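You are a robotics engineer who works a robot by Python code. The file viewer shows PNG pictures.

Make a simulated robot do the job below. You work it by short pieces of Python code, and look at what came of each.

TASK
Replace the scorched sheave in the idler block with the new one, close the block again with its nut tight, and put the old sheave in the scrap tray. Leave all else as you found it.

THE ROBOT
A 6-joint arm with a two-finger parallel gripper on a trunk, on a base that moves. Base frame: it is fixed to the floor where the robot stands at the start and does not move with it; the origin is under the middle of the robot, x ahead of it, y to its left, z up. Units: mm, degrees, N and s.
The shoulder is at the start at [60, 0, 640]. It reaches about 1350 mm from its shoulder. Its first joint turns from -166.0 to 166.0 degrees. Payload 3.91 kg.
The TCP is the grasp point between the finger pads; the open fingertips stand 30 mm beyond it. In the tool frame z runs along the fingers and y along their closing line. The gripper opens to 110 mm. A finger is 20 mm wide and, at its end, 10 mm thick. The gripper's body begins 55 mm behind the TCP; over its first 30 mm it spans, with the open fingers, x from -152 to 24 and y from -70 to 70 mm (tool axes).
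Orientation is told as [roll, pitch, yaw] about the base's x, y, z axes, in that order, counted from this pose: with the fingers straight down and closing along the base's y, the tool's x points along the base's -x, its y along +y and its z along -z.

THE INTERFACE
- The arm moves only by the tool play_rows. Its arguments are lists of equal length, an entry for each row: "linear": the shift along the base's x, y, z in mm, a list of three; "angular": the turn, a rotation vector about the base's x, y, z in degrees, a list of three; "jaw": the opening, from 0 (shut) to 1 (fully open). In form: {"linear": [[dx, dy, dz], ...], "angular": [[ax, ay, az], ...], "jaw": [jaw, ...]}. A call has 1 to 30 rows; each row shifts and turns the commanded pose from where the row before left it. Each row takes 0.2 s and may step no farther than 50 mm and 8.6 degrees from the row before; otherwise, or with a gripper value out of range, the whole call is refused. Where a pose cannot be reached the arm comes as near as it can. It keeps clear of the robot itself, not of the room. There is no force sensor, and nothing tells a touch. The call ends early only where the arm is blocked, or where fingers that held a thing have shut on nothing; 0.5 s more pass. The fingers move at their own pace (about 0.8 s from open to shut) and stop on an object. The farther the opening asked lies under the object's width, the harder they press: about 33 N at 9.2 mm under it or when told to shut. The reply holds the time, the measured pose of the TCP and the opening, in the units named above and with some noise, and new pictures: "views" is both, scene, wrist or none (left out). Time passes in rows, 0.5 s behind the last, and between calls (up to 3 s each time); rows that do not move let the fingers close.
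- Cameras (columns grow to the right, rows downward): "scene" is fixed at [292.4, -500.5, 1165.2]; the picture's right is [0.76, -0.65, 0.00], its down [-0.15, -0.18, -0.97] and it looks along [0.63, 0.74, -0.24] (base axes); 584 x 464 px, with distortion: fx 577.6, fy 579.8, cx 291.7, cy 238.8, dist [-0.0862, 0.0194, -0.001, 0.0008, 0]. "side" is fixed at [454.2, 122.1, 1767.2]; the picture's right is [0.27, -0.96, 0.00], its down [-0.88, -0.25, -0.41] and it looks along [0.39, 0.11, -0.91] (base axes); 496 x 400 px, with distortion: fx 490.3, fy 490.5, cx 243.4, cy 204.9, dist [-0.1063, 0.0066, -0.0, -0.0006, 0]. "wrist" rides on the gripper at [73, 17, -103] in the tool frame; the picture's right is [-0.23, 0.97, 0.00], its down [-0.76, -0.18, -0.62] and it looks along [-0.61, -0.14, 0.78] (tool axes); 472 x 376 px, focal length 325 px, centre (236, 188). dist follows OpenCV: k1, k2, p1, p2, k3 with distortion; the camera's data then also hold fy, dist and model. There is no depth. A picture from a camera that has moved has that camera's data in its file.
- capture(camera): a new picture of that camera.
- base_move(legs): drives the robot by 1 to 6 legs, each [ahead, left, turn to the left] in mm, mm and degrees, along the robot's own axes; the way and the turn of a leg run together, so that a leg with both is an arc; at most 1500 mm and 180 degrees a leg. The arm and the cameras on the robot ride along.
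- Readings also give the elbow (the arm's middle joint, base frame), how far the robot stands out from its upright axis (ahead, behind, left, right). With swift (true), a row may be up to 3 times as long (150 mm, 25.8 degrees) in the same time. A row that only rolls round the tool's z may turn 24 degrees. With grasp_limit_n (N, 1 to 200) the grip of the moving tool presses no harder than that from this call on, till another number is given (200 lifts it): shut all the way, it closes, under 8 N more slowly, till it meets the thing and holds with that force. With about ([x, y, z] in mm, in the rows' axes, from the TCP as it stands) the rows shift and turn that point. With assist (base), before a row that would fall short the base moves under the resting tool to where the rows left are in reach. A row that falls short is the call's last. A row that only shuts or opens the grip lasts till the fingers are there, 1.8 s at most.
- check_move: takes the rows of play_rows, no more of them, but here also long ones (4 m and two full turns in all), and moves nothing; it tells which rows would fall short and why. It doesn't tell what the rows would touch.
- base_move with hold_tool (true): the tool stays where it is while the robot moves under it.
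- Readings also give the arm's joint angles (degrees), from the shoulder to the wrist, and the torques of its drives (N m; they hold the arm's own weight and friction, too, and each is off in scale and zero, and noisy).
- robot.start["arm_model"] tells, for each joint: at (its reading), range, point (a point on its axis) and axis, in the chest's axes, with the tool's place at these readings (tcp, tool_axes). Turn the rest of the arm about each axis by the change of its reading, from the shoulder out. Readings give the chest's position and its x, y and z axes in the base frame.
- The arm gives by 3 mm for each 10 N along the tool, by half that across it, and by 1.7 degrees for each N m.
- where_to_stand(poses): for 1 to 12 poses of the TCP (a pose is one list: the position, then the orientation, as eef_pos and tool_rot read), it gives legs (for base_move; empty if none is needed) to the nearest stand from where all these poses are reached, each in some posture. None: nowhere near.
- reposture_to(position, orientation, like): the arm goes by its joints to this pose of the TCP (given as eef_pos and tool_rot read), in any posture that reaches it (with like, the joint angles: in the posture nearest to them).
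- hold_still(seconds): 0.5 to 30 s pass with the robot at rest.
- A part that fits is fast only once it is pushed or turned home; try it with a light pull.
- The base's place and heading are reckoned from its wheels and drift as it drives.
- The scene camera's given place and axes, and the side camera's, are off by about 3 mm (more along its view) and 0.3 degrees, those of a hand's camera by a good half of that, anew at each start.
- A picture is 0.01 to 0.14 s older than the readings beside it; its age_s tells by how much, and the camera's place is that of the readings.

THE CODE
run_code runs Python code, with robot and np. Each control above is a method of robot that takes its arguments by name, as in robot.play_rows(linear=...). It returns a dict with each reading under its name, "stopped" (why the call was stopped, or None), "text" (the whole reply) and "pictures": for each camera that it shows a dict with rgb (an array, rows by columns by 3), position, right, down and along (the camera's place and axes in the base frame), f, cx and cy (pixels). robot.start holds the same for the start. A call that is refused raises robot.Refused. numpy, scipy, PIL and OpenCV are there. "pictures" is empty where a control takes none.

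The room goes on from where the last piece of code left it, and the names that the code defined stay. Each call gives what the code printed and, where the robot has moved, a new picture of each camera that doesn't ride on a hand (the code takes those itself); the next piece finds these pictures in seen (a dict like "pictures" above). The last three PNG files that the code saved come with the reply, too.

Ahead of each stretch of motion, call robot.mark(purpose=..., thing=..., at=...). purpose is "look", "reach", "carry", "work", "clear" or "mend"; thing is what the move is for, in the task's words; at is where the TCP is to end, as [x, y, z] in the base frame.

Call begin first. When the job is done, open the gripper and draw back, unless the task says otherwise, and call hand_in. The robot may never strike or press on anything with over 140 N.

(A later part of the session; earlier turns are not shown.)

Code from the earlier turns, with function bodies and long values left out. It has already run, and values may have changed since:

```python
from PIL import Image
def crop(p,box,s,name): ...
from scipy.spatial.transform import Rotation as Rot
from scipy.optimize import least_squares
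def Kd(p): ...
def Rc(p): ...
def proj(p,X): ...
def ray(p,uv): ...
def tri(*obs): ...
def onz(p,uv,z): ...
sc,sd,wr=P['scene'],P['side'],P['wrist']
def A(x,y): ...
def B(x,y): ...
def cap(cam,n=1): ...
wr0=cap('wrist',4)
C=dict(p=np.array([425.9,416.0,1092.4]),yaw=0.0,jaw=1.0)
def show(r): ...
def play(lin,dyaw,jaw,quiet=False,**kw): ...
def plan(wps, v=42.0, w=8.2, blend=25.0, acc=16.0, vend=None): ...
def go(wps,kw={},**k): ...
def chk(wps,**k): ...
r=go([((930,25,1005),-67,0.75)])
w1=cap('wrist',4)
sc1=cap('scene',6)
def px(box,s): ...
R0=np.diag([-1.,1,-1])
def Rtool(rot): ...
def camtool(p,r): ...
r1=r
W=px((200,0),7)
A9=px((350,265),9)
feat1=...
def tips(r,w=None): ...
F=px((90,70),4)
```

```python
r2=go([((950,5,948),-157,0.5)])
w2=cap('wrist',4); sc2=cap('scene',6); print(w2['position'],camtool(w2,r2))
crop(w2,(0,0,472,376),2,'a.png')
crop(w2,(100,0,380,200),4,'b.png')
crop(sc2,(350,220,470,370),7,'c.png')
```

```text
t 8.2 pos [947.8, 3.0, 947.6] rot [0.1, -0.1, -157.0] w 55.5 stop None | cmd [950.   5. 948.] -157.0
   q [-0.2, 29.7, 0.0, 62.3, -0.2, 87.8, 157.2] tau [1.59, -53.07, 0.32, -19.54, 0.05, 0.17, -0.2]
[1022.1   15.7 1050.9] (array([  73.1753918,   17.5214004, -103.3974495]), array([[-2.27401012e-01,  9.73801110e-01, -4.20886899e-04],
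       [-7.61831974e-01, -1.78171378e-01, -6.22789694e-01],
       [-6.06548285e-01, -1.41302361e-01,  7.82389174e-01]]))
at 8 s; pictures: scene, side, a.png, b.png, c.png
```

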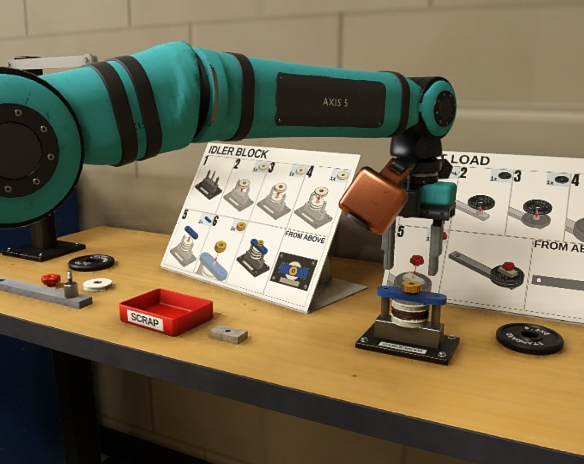

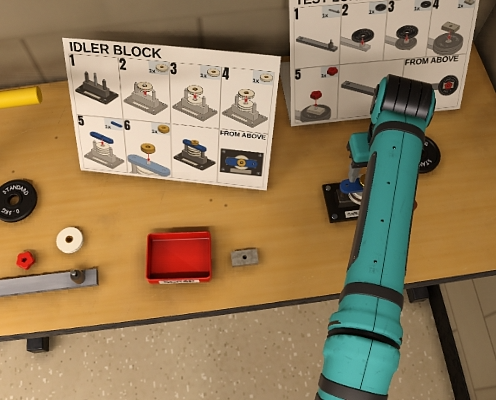

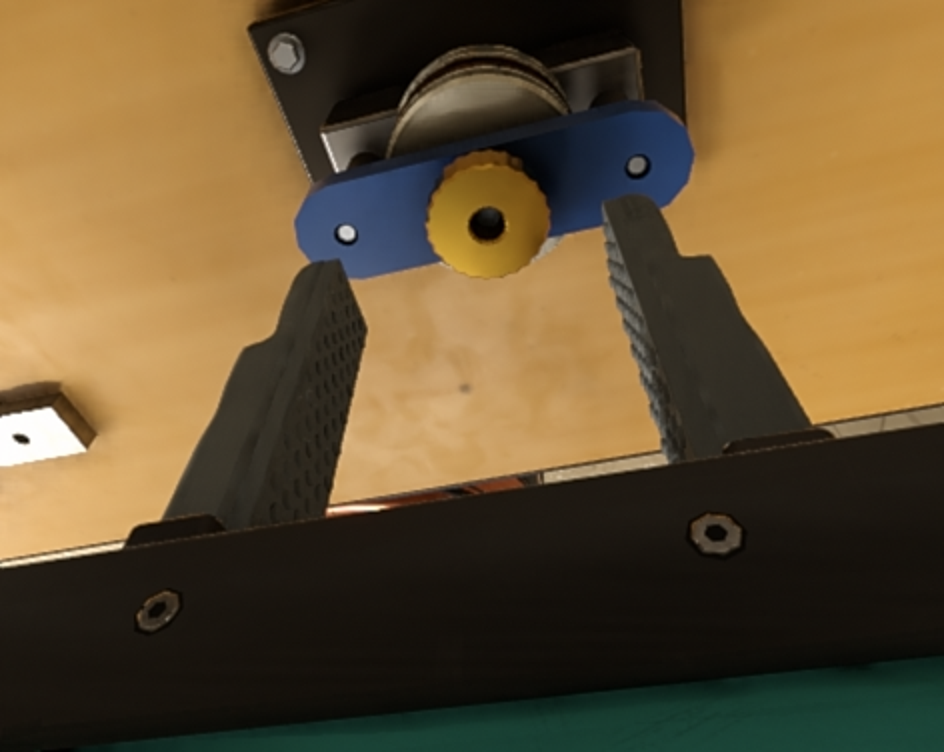

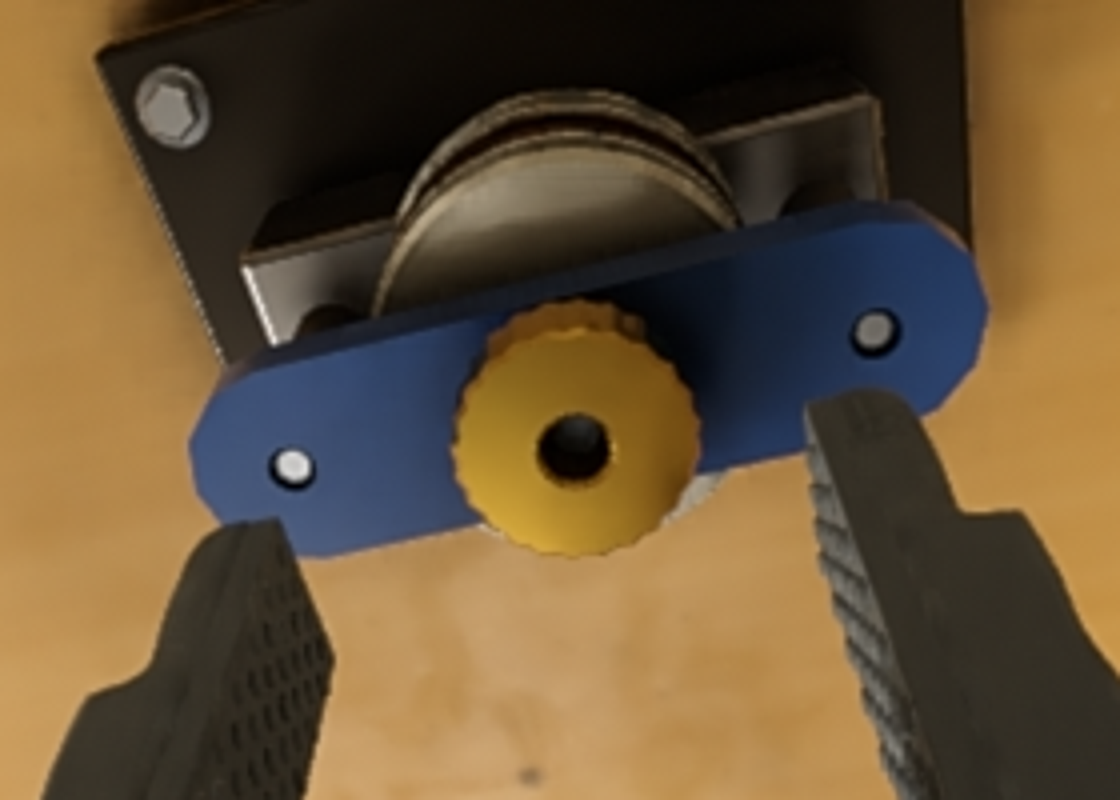

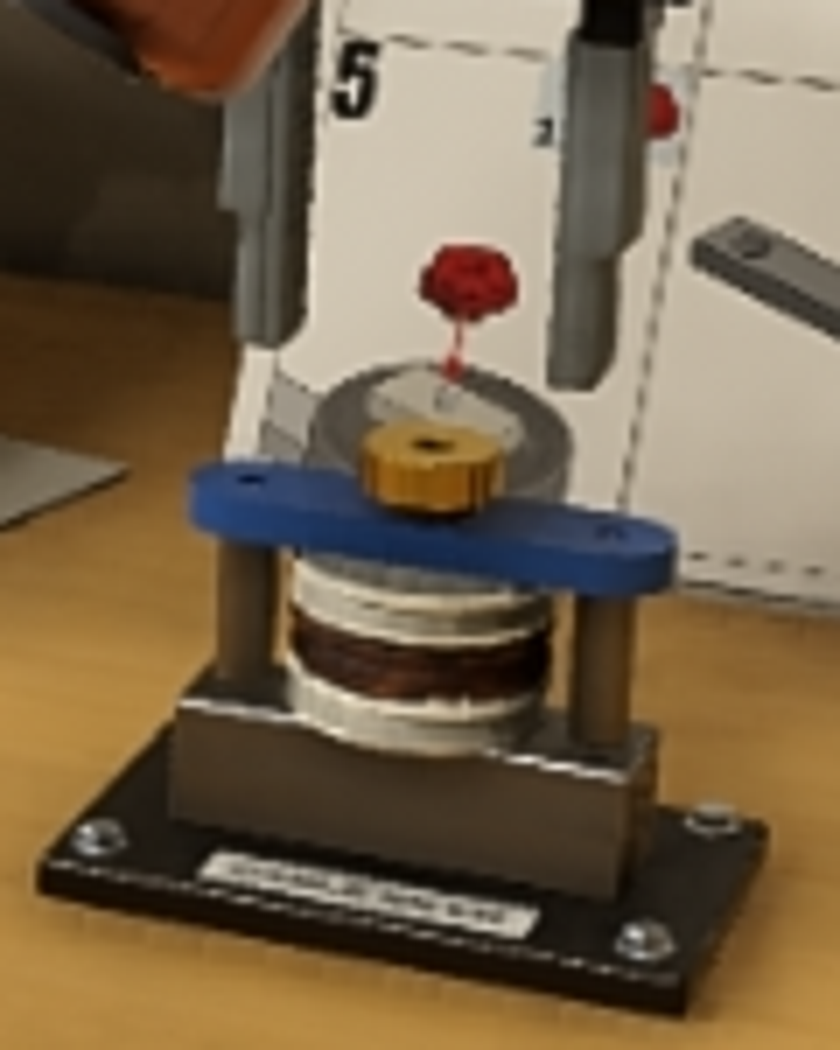

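```python
W2=px((100,0),4)
feat2=dict(nut=W2(576,451),holeL=W2(293,470),holeR=W2(875,333),bodyBL=W2(240,264),bodyBR=W2(876,95))
featS=dict(nut=A9(555,166),holeL=A9(323,211),holeR=A9(787,277),boltFR=A9(830,797),baseFR=A9(882,858),bodyFL=A9(229,497),baseBR=A9(990,657),boltBR=A9(917,640),bodyBR=A9(846,532))
featD=dict(nut=B(573,250),holeL=B(370,303),holeR=B(740,260),boltFR=B(777,545),baseFR=B(829,592),bodyFL=B(291,467))
F0=px((80,60),4)
tipobs=[(109.9,[F0(132,326),F0(204,461),F0(1155,104),F0(1152,272)]),(82.0,[F(208,263),F(272,400),F(973,97),F(981,268)]),(55.5,[W2(278,518),W2(335,657),W2(805,402),None])]
TC=np.array([73.1,17.3,-103.2]); RCT=np.mean([camtool(w1,r1)[1],camtool(w2,r2)[1],camtool(wr,robot.start)[1]],0); u,s,vt=np.linalg.svd(RCT); RCT=u@vt
def corr(p,d):
    q=dict(p); R=Rc(p); q['position']=np.array(p['position'])+R.T@d[:3]; R2=Rot.from_rotvec(d[3:6],degrees=True).as_matrix()@R; q['right'],q['down'],q['along']=R2; return q
wt=dict(position=TC,right=RCT[0],down=RCT[1],along=RCT[2],f=wr['f'],cx=wr['cx'],cy=wr['cy'])
names=sorted(set(feat1)|set(feat2))
X0=[]
views=[(w1,feat1,'w'),(w2,feat2,'w'),(sc,featS,'s'),(sd,featD,'d')]
for n in names: X0.append(tri(*[(p,f[n]) for p,f,_ in views if n in f])[0])
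def res(x):
    d=dict(w=x[:6],s=x[6:12],d=x[12:18]); dw=x[18]; e=x[19:25].reshape(2,3); X=dict(zip(names,x[25:].reshape(-1,3))); o=[]
    for i,(p,f,k) in enumerate(views):
        q=corr(p,d[k])
        if k=='w': q['position']=q['position']+e[i]
        for n in f: o+=list((proj(q,X[n])[0]-f[n])/0.4)
    q=corr(wt,d['w'])
    for w,ob in tipobs:
        h=(w+dw)/2
        for T,uv in zip([[10,-h,30],[-10,-h,30],[10,h,30],[-10,h,30]],ob):
            if uv is not None: o+=list((proj(q,T)[0]-uv)/0.6)
    o+=list(x[:6]/[1.7,1.7,2.5,.2,.2,.2])+list(x[6:12]/[3,3,5,.3,.3,.3])+list(x[12:18]/[3,3,5,.3,.3,.3])+list(e.ravel()/0.5)
    o+=[(X['holeL'][2]-X['holeR'][2])/.2]+list(((X['holeL']+X['holeR'])/2-X['nut'])[:2]/.4)
    return np.array(o)
s=least_squares(res,np.r_[np.zeros(25),np.ravel(X0)])
np.set_printoptions(precision=2,suppress=True,linewidth=160)
print(s.cost,len(s.fun)); x=s.x; print(x[:6],x[6:12],x[12:18],x[18],x[19:25])
for n,X in zip(names,x[25:].reshape(-1,3)): print(n,X)
print(s.fun)
DW,DS,DD=x[:6],x[6:12],x[12:18]
print(corr(wt,DW)['position'])
```

```text
20.89145702483034 107
[-0.58 -0.87  4.51  0.19  0.25  0.06] [-0.06  0.09 -5.48  0.02 -0.08 -0.08] [ 1.51 -0.41  0.17 -0.08 -0.24  0.32] 3.149075526304391 [ 0.05 -0.33 -0.07 -0.03  0.4   0.05]
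baseBR [1019.75  -44.62  806.64]
baseFR [937.61 -80.2  807.86]
bodyBL [944.72  52.74 839.13]
bodyBR [984.51 -38.51 837.41]
bodyFL [916.56  39.83 838.31]
boltBR [1004.87  -39.75  812.6 ]
boltFR [942.59 -66.3  811.89]
holeL [934.76  36.73 885.36]
holeR [966.26 -34.93 885.35]
nut [950.55   0.85 899.18]
[-0.25 -0.27  0.15 -0.07  0.42 -0.28 -0.    0.32 -0.04 -0.06 -0.37 -0.1   0.11  0.18  0.65  0.02 -0.74  0.6   0.19 -0.08  0.16  0.08  0.24  0.32 -0.63 -0.54
 -0.47  0.15  0.   -0.39 -0.12  0.24 -0.27  0.21 -0.12  0.19  0.11  0.2  -0.74 -0.5  -0.29  0.15  0.1  -0.05  1.32 -0.06 -0.19 -0.16 -0.15 -0.11  0.18 -0.38
 -0.5  -0.2   0.03 -0.85  0.76  1.66  0.13 -0.48  1.13  0.42 -0.49  0.49 -0.65  1.9  -0.86 -1.08  0.24  0.5   0.49 -0.75  0.62 -2.62 -0.5  -0.59  0.27  1.65
  0.17  0.38 -0.34 -0.51  1.8   0.93  1.24  0.32 -0.02  0.03 -1.1   0.06 -0.28 -0.27  0.5  -0.14  0.03 -0.25 -0.81  1.06  0.1  -0.65 -0.14 -0.07  0.81  0.11
  0.07 -0.09  0.12]
[ 71.15  16.25 -99.14]
at 8 s; pictures: none, as the robot has not moved
```

```python
from PIL import ImageDraw
def toolpose(p):
    Rt=(RCT.T@Rc(p)).T
    return np.array(p['position'])-Rt@TC,Rt
def circ(c,rad,n=60): 
    t=np.linspace(0,2*np.pi,n); return np.array(c)+np.stack([rad*np.cos(t),rad*np.sin(t),0*t],1)
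def tiprects(pos,Rt,w,dw=3.1):
    h=(w+dw)/2
    return [np.array([[10,s*h,30],[-10,s*h,30],[-10,s*(h+9),30],[10,s*(h+9),30],[10,s*h,30]])@Rt.T+pos for s in(1,-1)]
def overlay(p,cam,box,s,curves,name,gamma=1):
    im=Image.fromarray((255*(np.asarray(p['rgb'])/255.)**gamma).astype(np.uint8)).crop(box); im=im.resize((im.width*s,im.height*s),Image.BICUBIC); d=ImageDraw.Draw(im)
    for c in curves:
        uv=(proj(cam,c)+.5-box[:2])*s; d.line([tuple(a) for a in uv],fill=(0,255,0),width=1)
    im.save(name)
SC=corr(sc,DS); SD=corr(sd,DD)
tp,Rt=toolpose(w2); print(tp)
AX=np.array([950.55,0.85])
cv=tiprects(tp,Rt,55.5)+[circ([*AX,899.2],15),circ([*AX,838.2],27),circ([*AX,860.2],27),circ([*AX,871.2],27)]
overlay(sc2,SC,(370,255,455,340),12,cv,'a.png')
overlay(w2,corr(w2,DW),(130,0,360,180),5,cv,'b.png')
overlay(w1,corr(w1,DW),(200,0,330,170),7,cv[2:],'c.png')
```

```text
[948.07   2.91 947.7 ]
at 8 s; pictures: a.png, b.png, c.png
```

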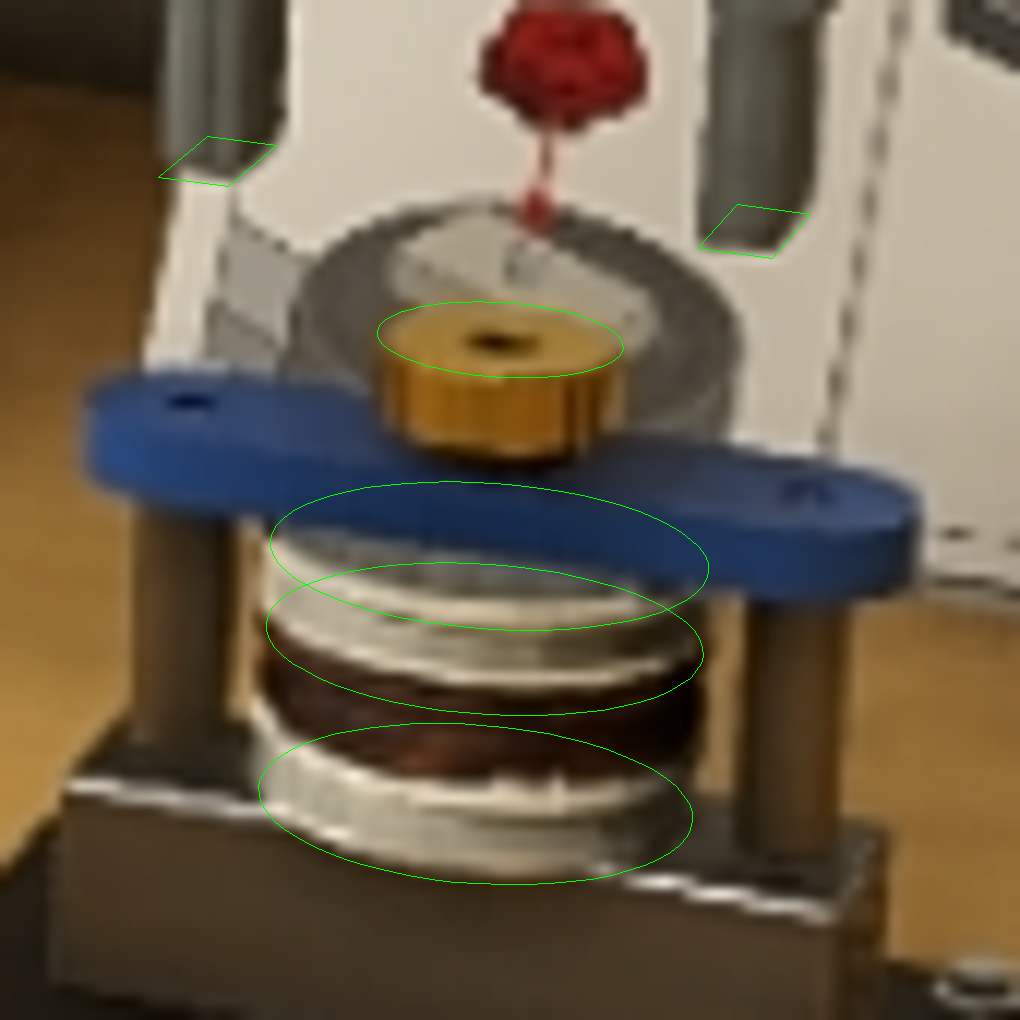

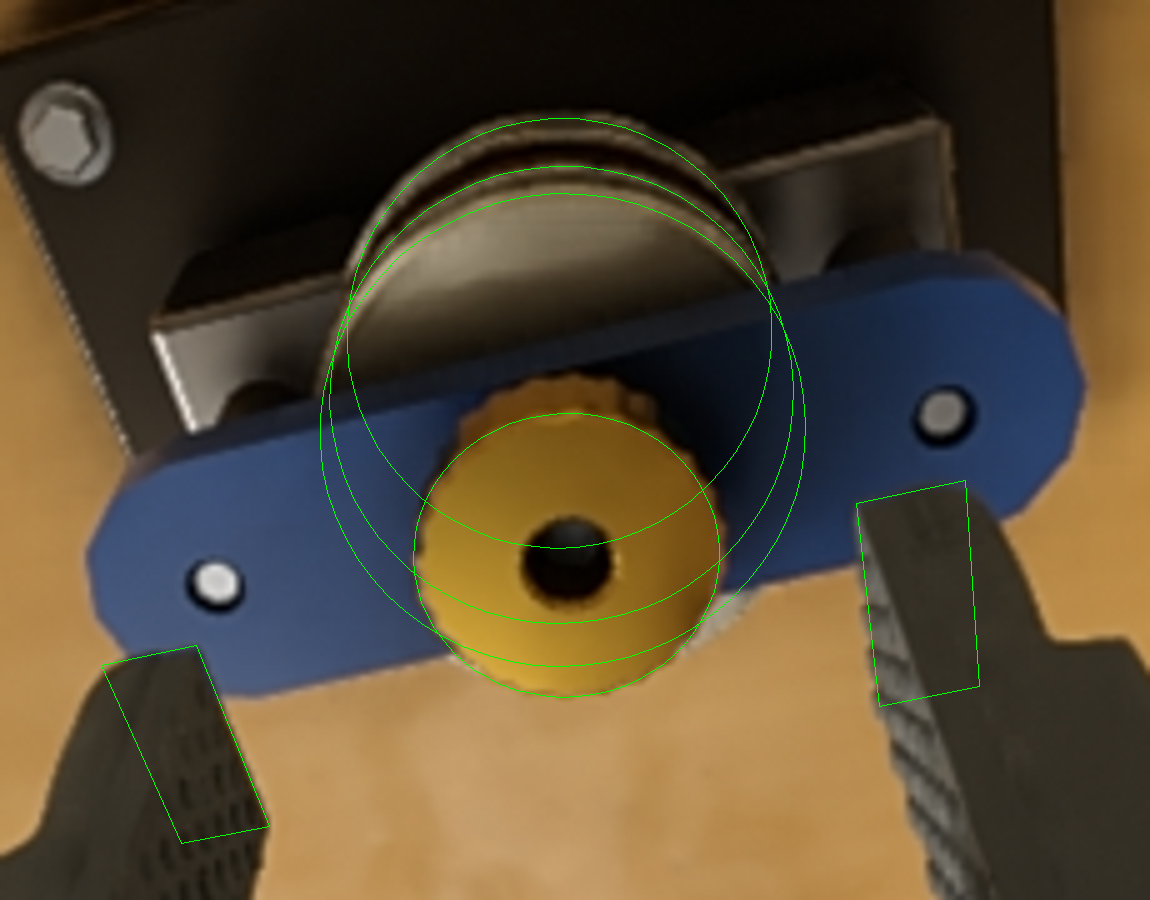

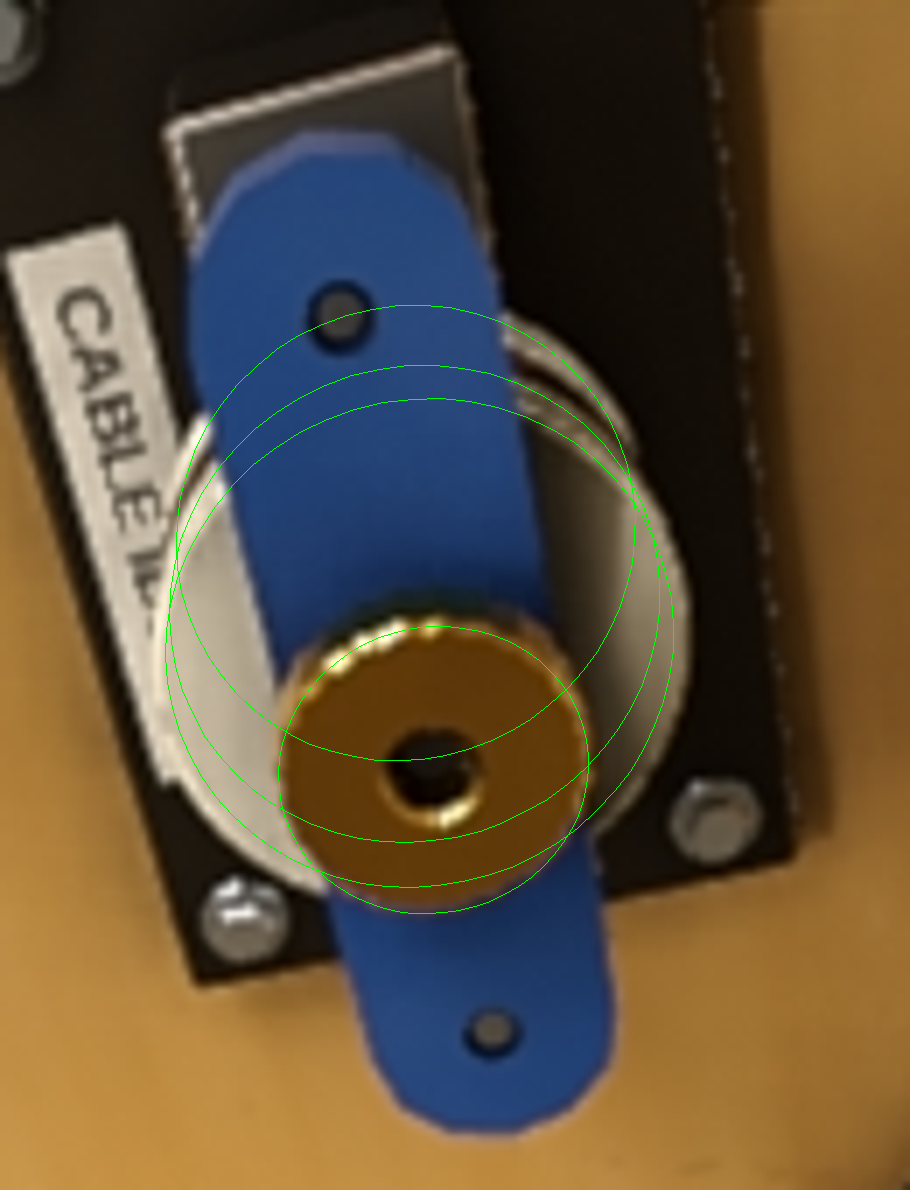

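```python
def look(n=3,scene=True):
    global wN,sN,WC,TP,RT
    wN=cap('wrist',n); WC=corr(wN,DW); TP,RT=toolpose(wN)
    if scene: sN=cap('scene',4)
    e=Rot.from_matrix(RT@R0.T).as_euler('xyz',degrees=True)
    print('tool',TP,e,'minus cmd',TP-C['p'])
    return wN
OFF=tp-C['p']
def M(x,y,z): return np.array([x,y,z])-OFF
r=go([(M(*AX,918.5),-157,0.40,18)],acc=8)
w3=look()
cv=tiprects(TP,RT,r['grip_width'])+[circ([*AX,899.2],15),circ([*AX,899.2],4.5)]
overlay(sN,SC,(370,255,455,340),10,cv,'a.png')
overlay(wN,WC,(110,30,380,250),4,cv,'b.png')
```

```text
t 9.7 pos [950.7, 1.6, 919.8] rot [-0.2, 0.0, -157.0] w 43.0 stop None | cmd [952.5   2.9 918.8] -157.0
   q [-0.1, 29.8, 0.0, 65.0, 0.1, 84.8, 157.1] tau [1.08, -53.35, -0.05, -18.98, -0.04, 0.07, -0.08]
tool [951.32   2.35 919.87] [  -0.12    0.06 -157.19] minus cmd [-1.16 -0.59  1.07]
at 10 s; pictures: scene, side, a.png, b.png
```

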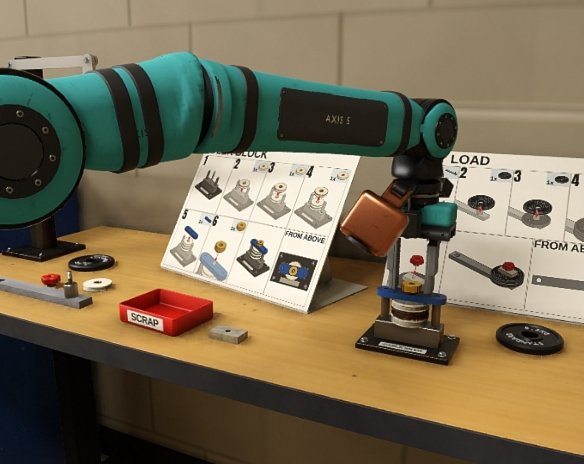

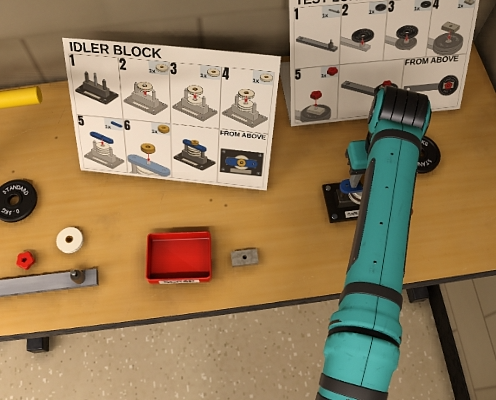

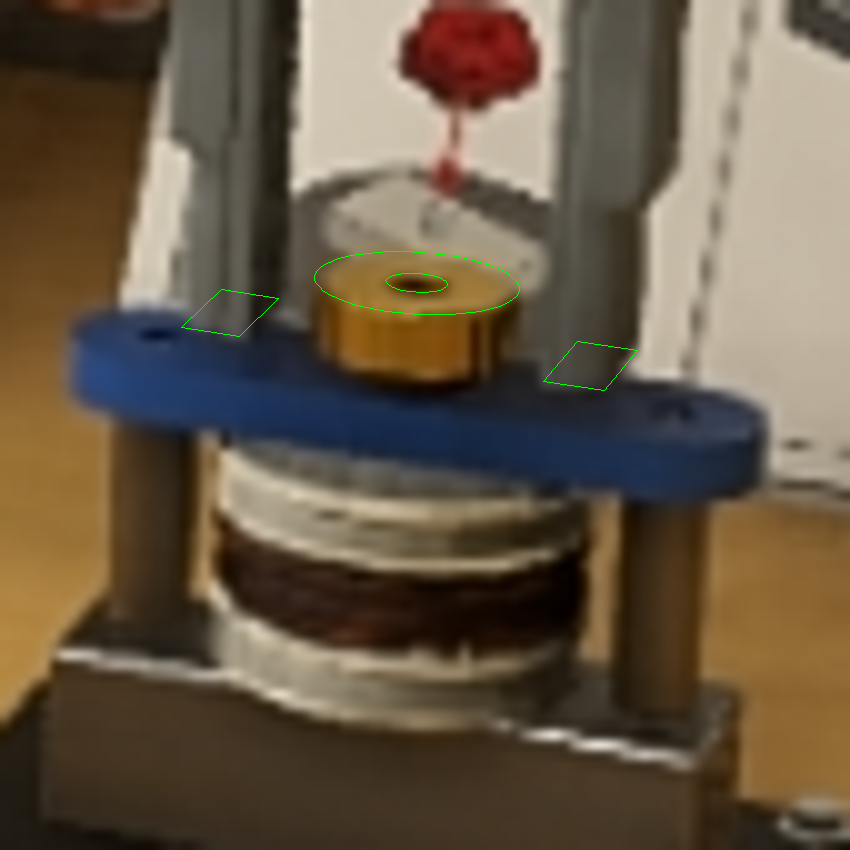

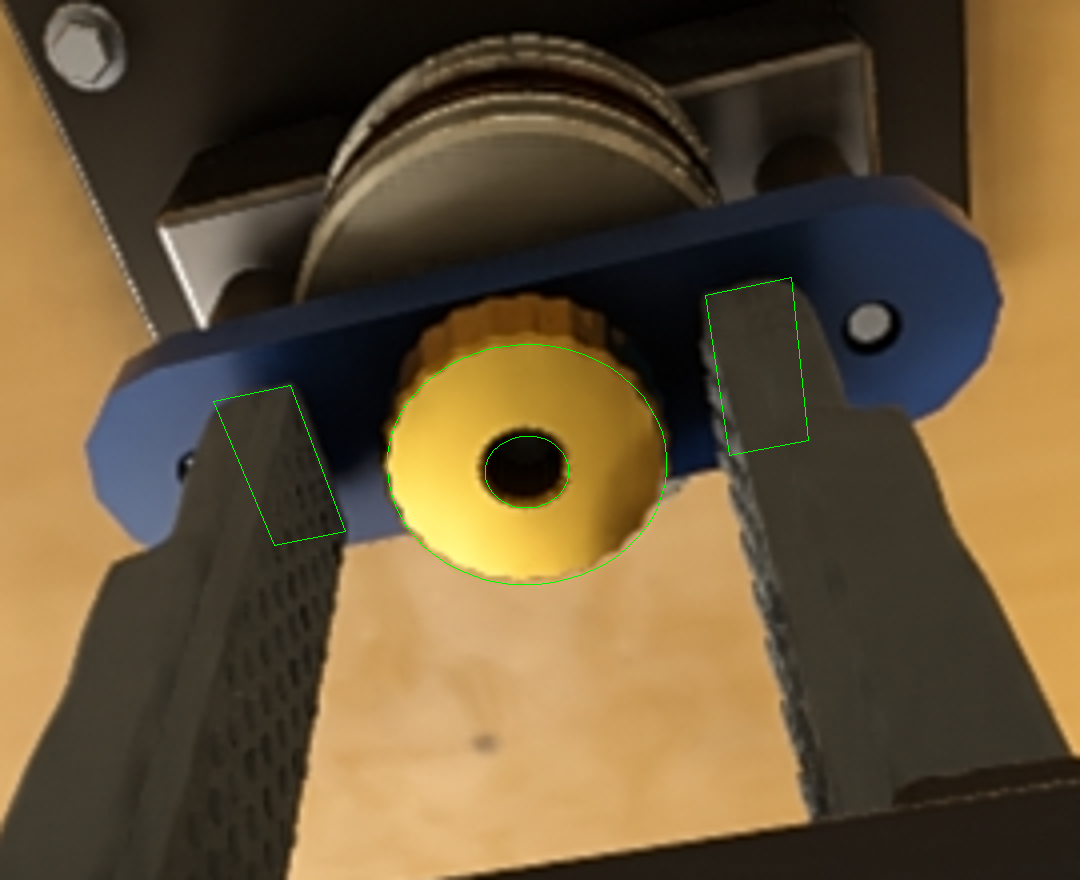

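```python
def spin(total,vmax=22.,acc=6.):
    # eased list of yaw steps
    n=2
    while True:
        k=np.arange(n); s=np.minimum(np.minimum((k+1)*acc,(n-k)*acc*1.5),vmax)
        if s.sum()>=abs(total): return s*total/s.sum()
        n+=1
robot.mark(purpose='work',thing='nut: unscrew it',at=[950.6,0.9,920])
r=play([[-0.2,-0.6,-0.8],[0,0,0]],[0,0],[0.36,0.0])
wg=look(); crop(wN,(110,30,380,250),3,'a.png')
y=spin(322); r=play(np.zeros((len(y),3)),y,np.zeros(len(y)))
w4=look(); s4=sN
cv=tiprects(TP,RT,r['grip_width'])+[circ([*AX,899.2],15),circ([*AX,899.2],4.5),circ([934.76,36.73,885.35],3),circ([966.26,-34.93,885.35],3)]
overlay(sN,SC,(370,255,455,340),10,cv,'c.png')
overlay(wN,WC,(110,10,380,250),4,cv,'b.png')
```

```text
t 10.6 pos [950.0, -0.3, 920.2] rot [-0.2, 0.0, -157.1] w 29.3 stop None | cmd [952.3   2.3 918. ] -157.0
   q [0.0, 29.9, 0.0, 64.9, 0.1, 84.9, 157.1] tau [1.51, -53.08, 0.24, -18.14, 0.07, 0.56, -0.21]
tool [951.17   1.07 918.93] [  -0.18    0.1  -157.12] minus cmd [-1.11 -1.26  0.93]
t 14.6 pos [950.9, 0.5, 919.7] rot [-0.3, 0.1, 165.1] w 29.3 stop None | cmd [952.3   2.3 918. ] 165.0
   q [0.0, 29.9, 0.0, 64.9, 0.1, 84.8, -165.1] tau [-2.08, -49.56, 0.19, -15.48, 0.65, 0.83, -0.2]
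tool [952.11   1.77 921.5 ] [ -0.2    0.12 164.95] minus cmd [-0.17 -0.56  3.5 ]
at 15 s; pictures: scene, side, a.png, c.png, b.png
```

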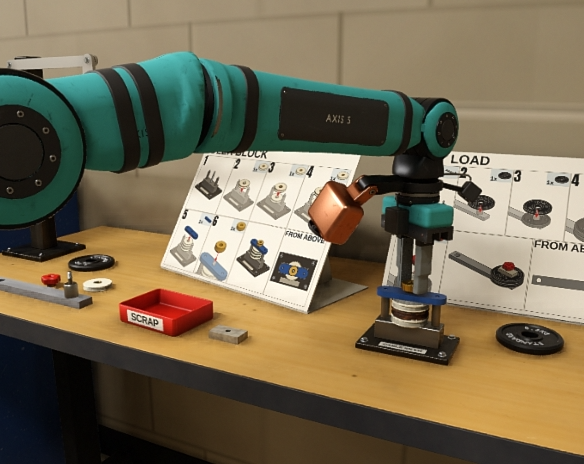

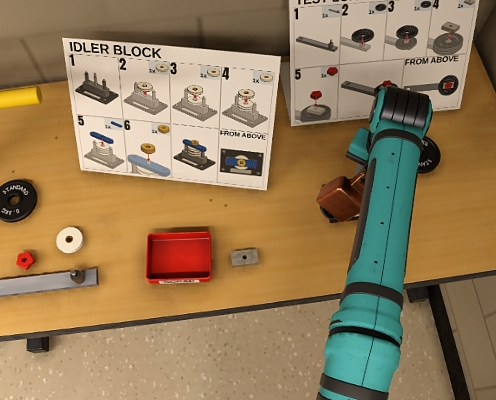

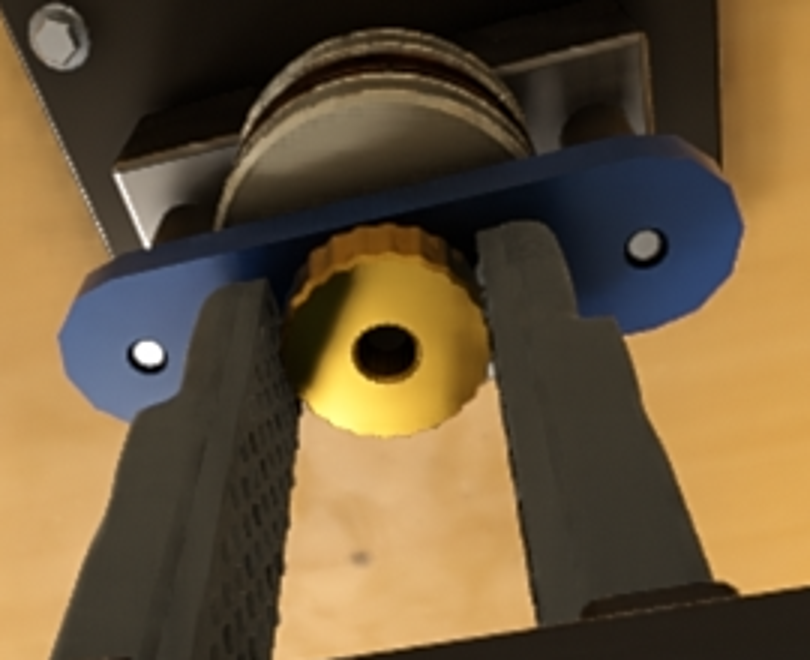

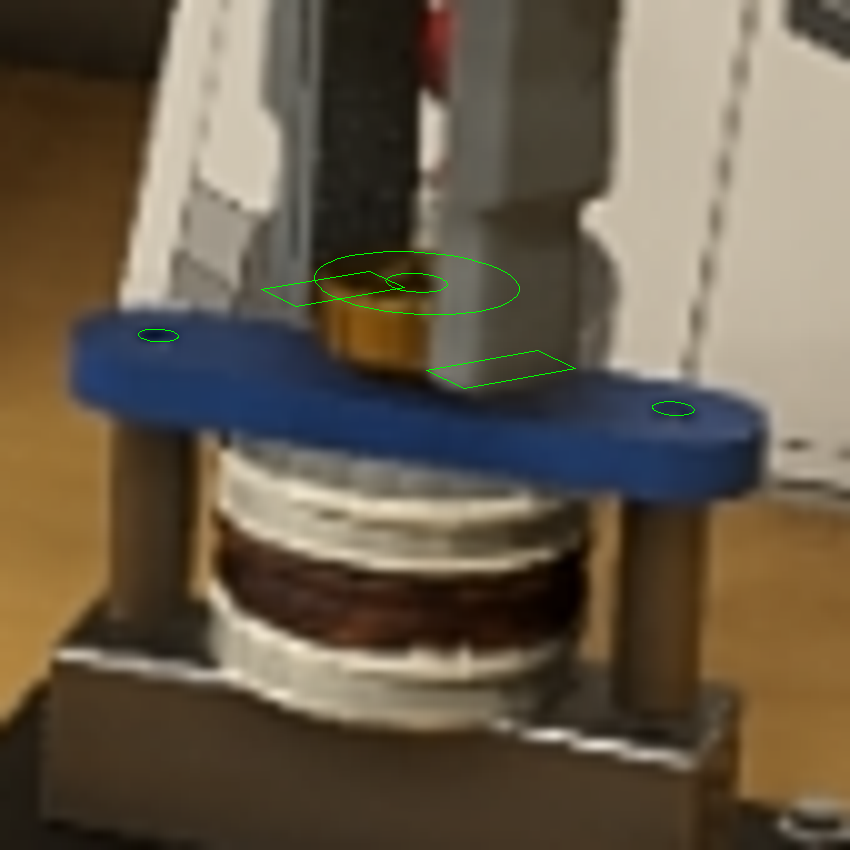

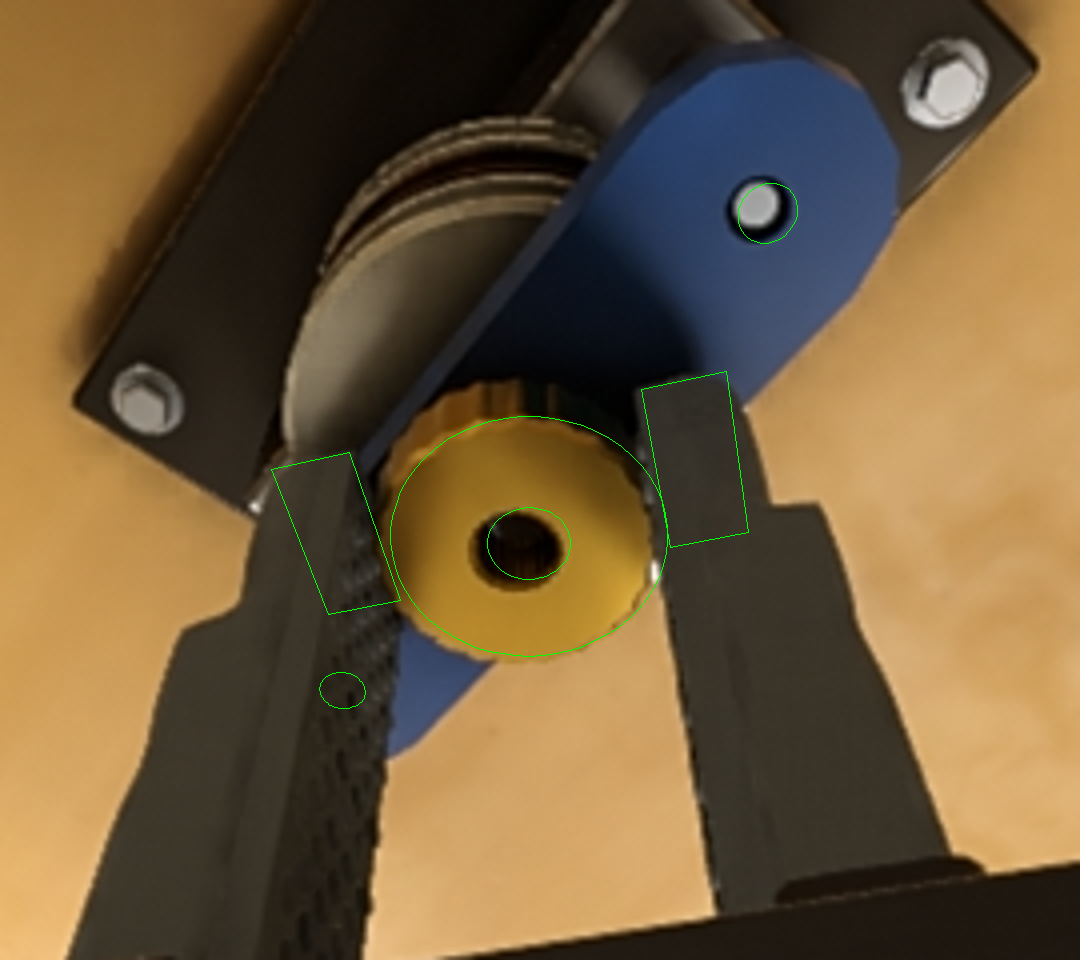

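```python
AM=robot.start['arm_model']
def jac(q,ext=25.):
    pts=[np.array(a,float) for a in AM['point']]; axs=[np.array(a,float) for a in AM['axis']]; t=np.array(AM['tcp'])+ext*np.array(AM['tool_axes'][2])
    for i in range(7):
        if i==2: continue
        R=Rot.from_rotvec(axs[i]/np.linalg.norm(axs[i])*(q[i]-AM['at'][i]),degrees=True).as_matrix()
        for k in range(i+1,7): pts[k]=pts[i]+R@(pts[k]-pts[i]); axs[k]=R@axs[k]
        t=pts[i]+R@(t-pts[i])
    return np.array([np.cross(axs[i],(t-pts[i])/1000) for i in range(7)]),t
TAU0=np.array([1.2,-53.3,0.15,-19.1,-0.05,0.07,-0.16])
def force(r,t0=None):
    t0=TAU0 if t0 is None else np.array(t0)
    J,_=jac(r['joint angles']); d=-(np.array(r['joint torques'])-t0); w=1/np.array([.5,.6,9,.35,.1,.1,9])
    F=np.linalg.lstsq(J*w[:,None],d*w,rcond=None)[0]; print('force on tool',F,'roll torque',round(d[6],2)); return F
force(r)
def stroke(total,d,jaw,**kw):
    y=spin(total); l=np.outer(y/y.sum(),d)
    if np.any(d): kw['swift']=True
    return play(l,y,np.full(len(y),jaw),**kw)
y=spin(-328); n=len(y)
r=play([[0,0,0],[0.5,-0.5,1.0]]+[[0,0,0]]*n,[0,0]+list(y),[0.38]*(n+2)); force(r)
w5=look(); s5=sN
cv=[circ([*AX,899.2],15),circ([*AX,899.2],4.5),circ([934.76,36.73,885.35],3),circ([966.26,-34.93,885.35],3)]
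overlay(sN,SC,(370,255,455,340),10,cv,'a.png')
r=play([[0,0,0]],[0],[0.0]); force(r)
r=stroke(330,[0,0,3.0],0.0); force(r)
w6=look()
overlay(sN,SC,(370,255,455,340),10,cv,'b.png')
overlay(wN,WC,(110,10,380,250),4,cv,'c.png')
```

```text
force on tool [ 3.26 -3.31  5.2 ] roll torque 0.04
t 19.5 pos [951.4, 0.1, 919.8] rot [0.2, 0.1, -163.3] w 41.9 stop None | cmd [952.8   1.8 919. ] -163.0
   q [0.0, 29.9, 0.0, 65.0, -0.1, 84.6, 163.3] tau [1.81, -53.47, 0.32, -19.86, 0.03, 0.25, -0.06]
force on tool [ 0.55  0.04 -0.86] roll torque -0.1
tool [951.3    1.13 918.13] [   0.19    0.17 -163.38] minus cmd [-1.48 -0.71 -0.87]
t 20.3 pos [951.1, 1.0, 919.3] rot [0.0, 0.0, -163.3] w 28.8 stop None | cmd [952.8   1.8 919. ] -163.0
   q [0.0, 29.9, 0.0, 65.0, 0.0, 84.7, 163.4] tau [2.05, -53.65, 0.57, -21.1, -0.04, -0.24, -0.18]
force on tool [-1.65  0.33 -1.97] roll torque 0.02
t 24.5 pos [951.7, -0.3, 921.0] rot [0.0, -0.1, 166.6] w 28.8 stop None | cmd [952.8   1.8 922. ] 167.0
   q [0.0, 29.9, 0.0, 64.8, 0.0, 85.0, -166.7] tau [0.56, -60.73, 0.44, -23.54, 0.23, -0.3, -0.25]
force on tool [-1.35 -1.02 -8.11] roll torque 0.09
tool [953.96   0.32 920.14] [  0.06   0.03 166.54] minus cmd [ 1.19 -1.52 -1.86]
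at 25 s; pictures: scene, side, a.png, b.png, c.png
```

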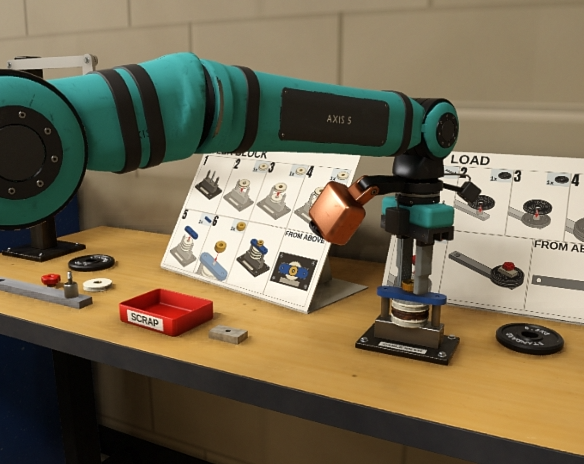

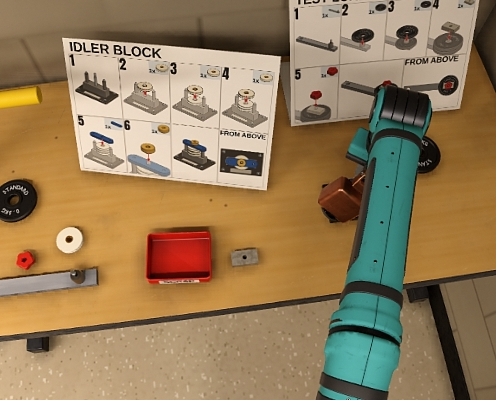

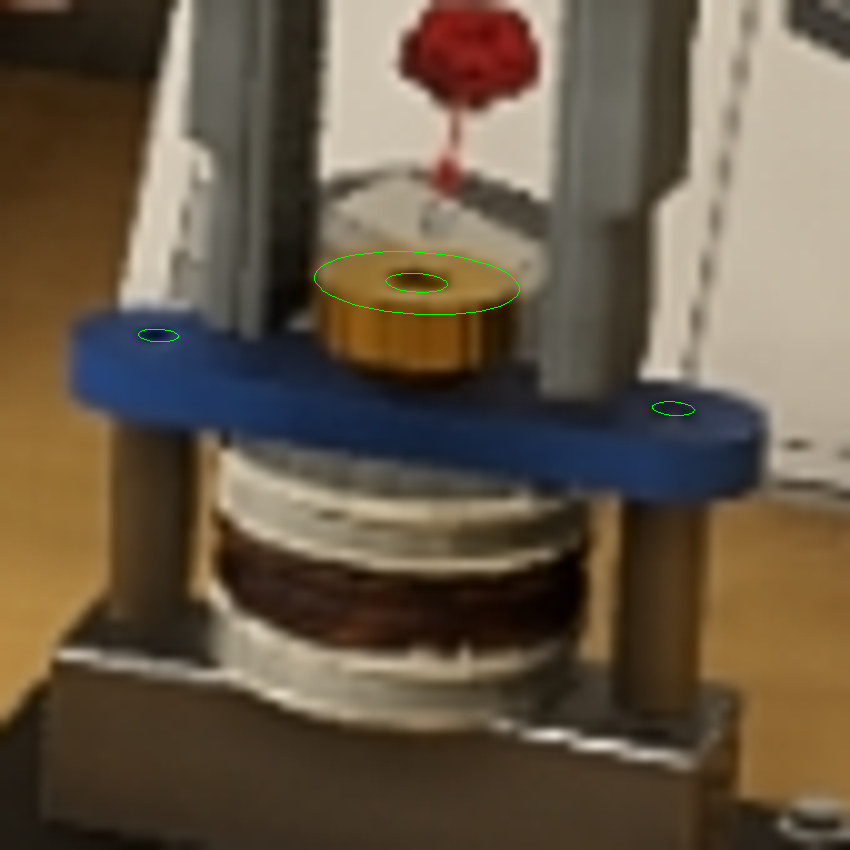

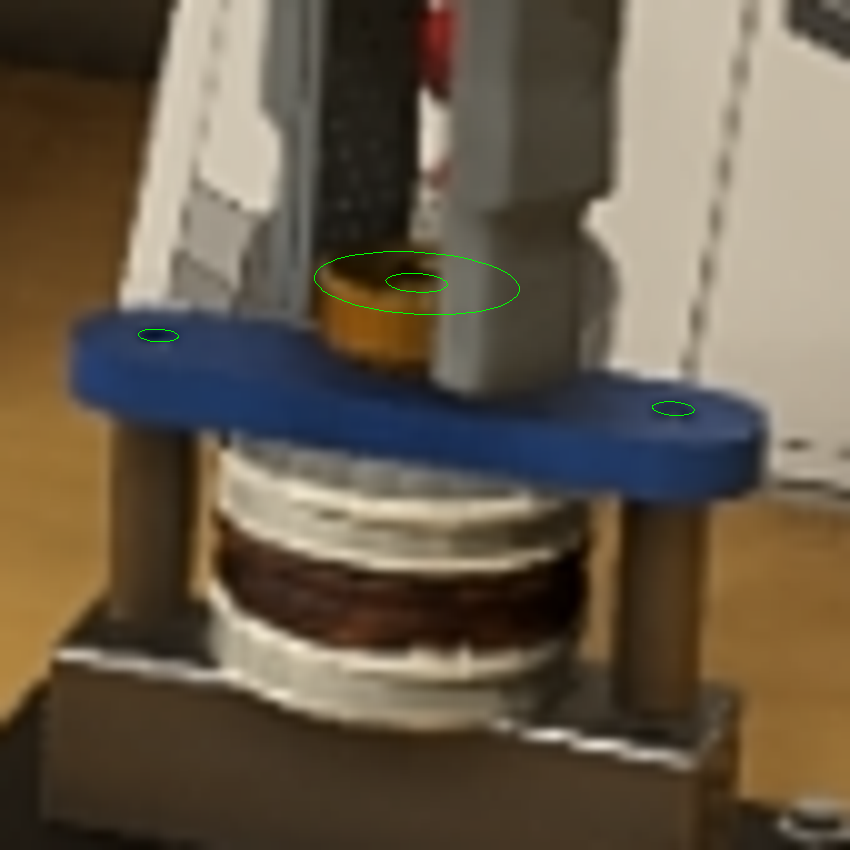

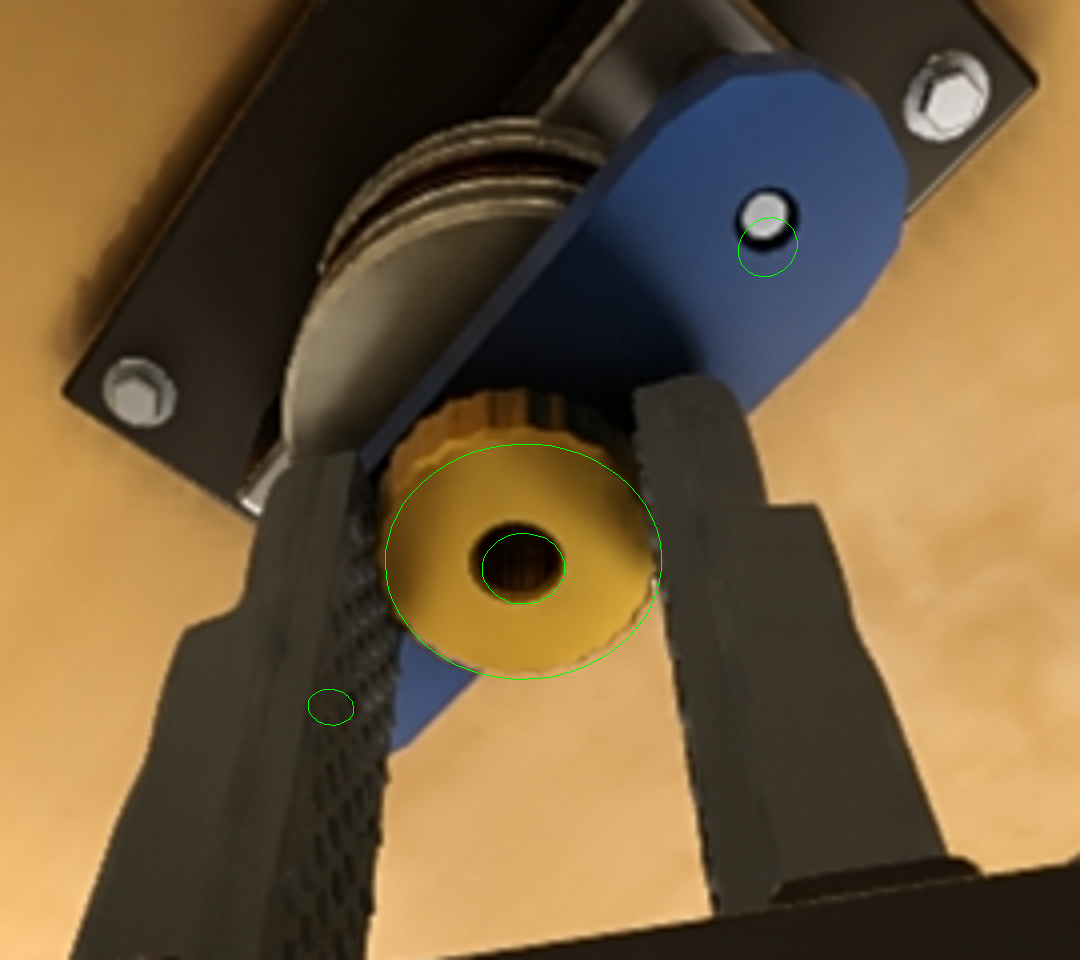

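```python
def rewind(to,d,jaw=0.38):
    y=spin(to-C['yaw']); n=len(y)
    return play([[0,0,0]]+list(np.outer(y/y.sum(),d)),[0]+list(y),[jaw]*(n+1),swift=True)
r=rewind(-163,[0,0,-1.6]); force(r)
w7=look(); s7=sN
overlay(sN,SC,(370,255,455,340),10,cv,'a.png')
r=play([[0,0,0]],[0],[0.0]); force(r)
r=stroke(330,[0,0,2.6],0.0); force(r)
w8=look()
overlay(sN,SC,(370,255,455,340),10,cv,'b.png')
overlay(wN,WC,(110,10,380,250),4,cv,'c.png')
```

```text
t 29.2 pos [951.3, -0.8, 920.9] rot [0.3, -0.1, -163.4] w 41.5 stop None | cmd [952.8   1.8 920.4] -163.0
   q [0.0, 30.0, 0.0, 64.7, -0.3, 85.1, 163.3] tau [1.02, -53.25, 0.16, -19.52, 0.06, 0.26, -0.12]
force on tool [ 0.63 -0.38 -0.43] roll torque -0.04
tool [951.41   0.7  920.48] [   0.22   -0.19 -163.16] minus cmd [-1.36 -1.14  0.08]
t 30.1 pos [951.6, 0.0, 920.6] rot [0.2, -0.1, -163.4] w 28.4 stop None | cmd [952.8   1.8 920.4] -163.0
   q [0.0, 30.0, 0.0, 64.7, -0.1, 85.1, 163.3] tau [3.63, -54.11, 0.28, -20.18, -0.7, -0.29, -0.16]
force on tool [-1.55  2.8  -1.34] roll torque -0.0
t 34.3 pos [951.1, 0.2, 922.1] rot [0.0, 0.1, 166.8] w 28.4 stop None | cmd [952.8   1.8 923. ] 167.0
   q [0.0, 29.8, 0.0, 64.8, 0.0, 85.0, -166.8] tau [1.88, -63.1, -0.01, -23.85, -0.16, 0.51, -0.21]
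force on tool [ 2.15  0.6  -9.93] roll torque 0.05
tool [953.05   0.75 922.26] [  0.05   0.17 166.82] minus cmd [ 0.28 -1.08 -0.73]
at 34 s; pictures: scene, side, a.png, b.png, c.png
```

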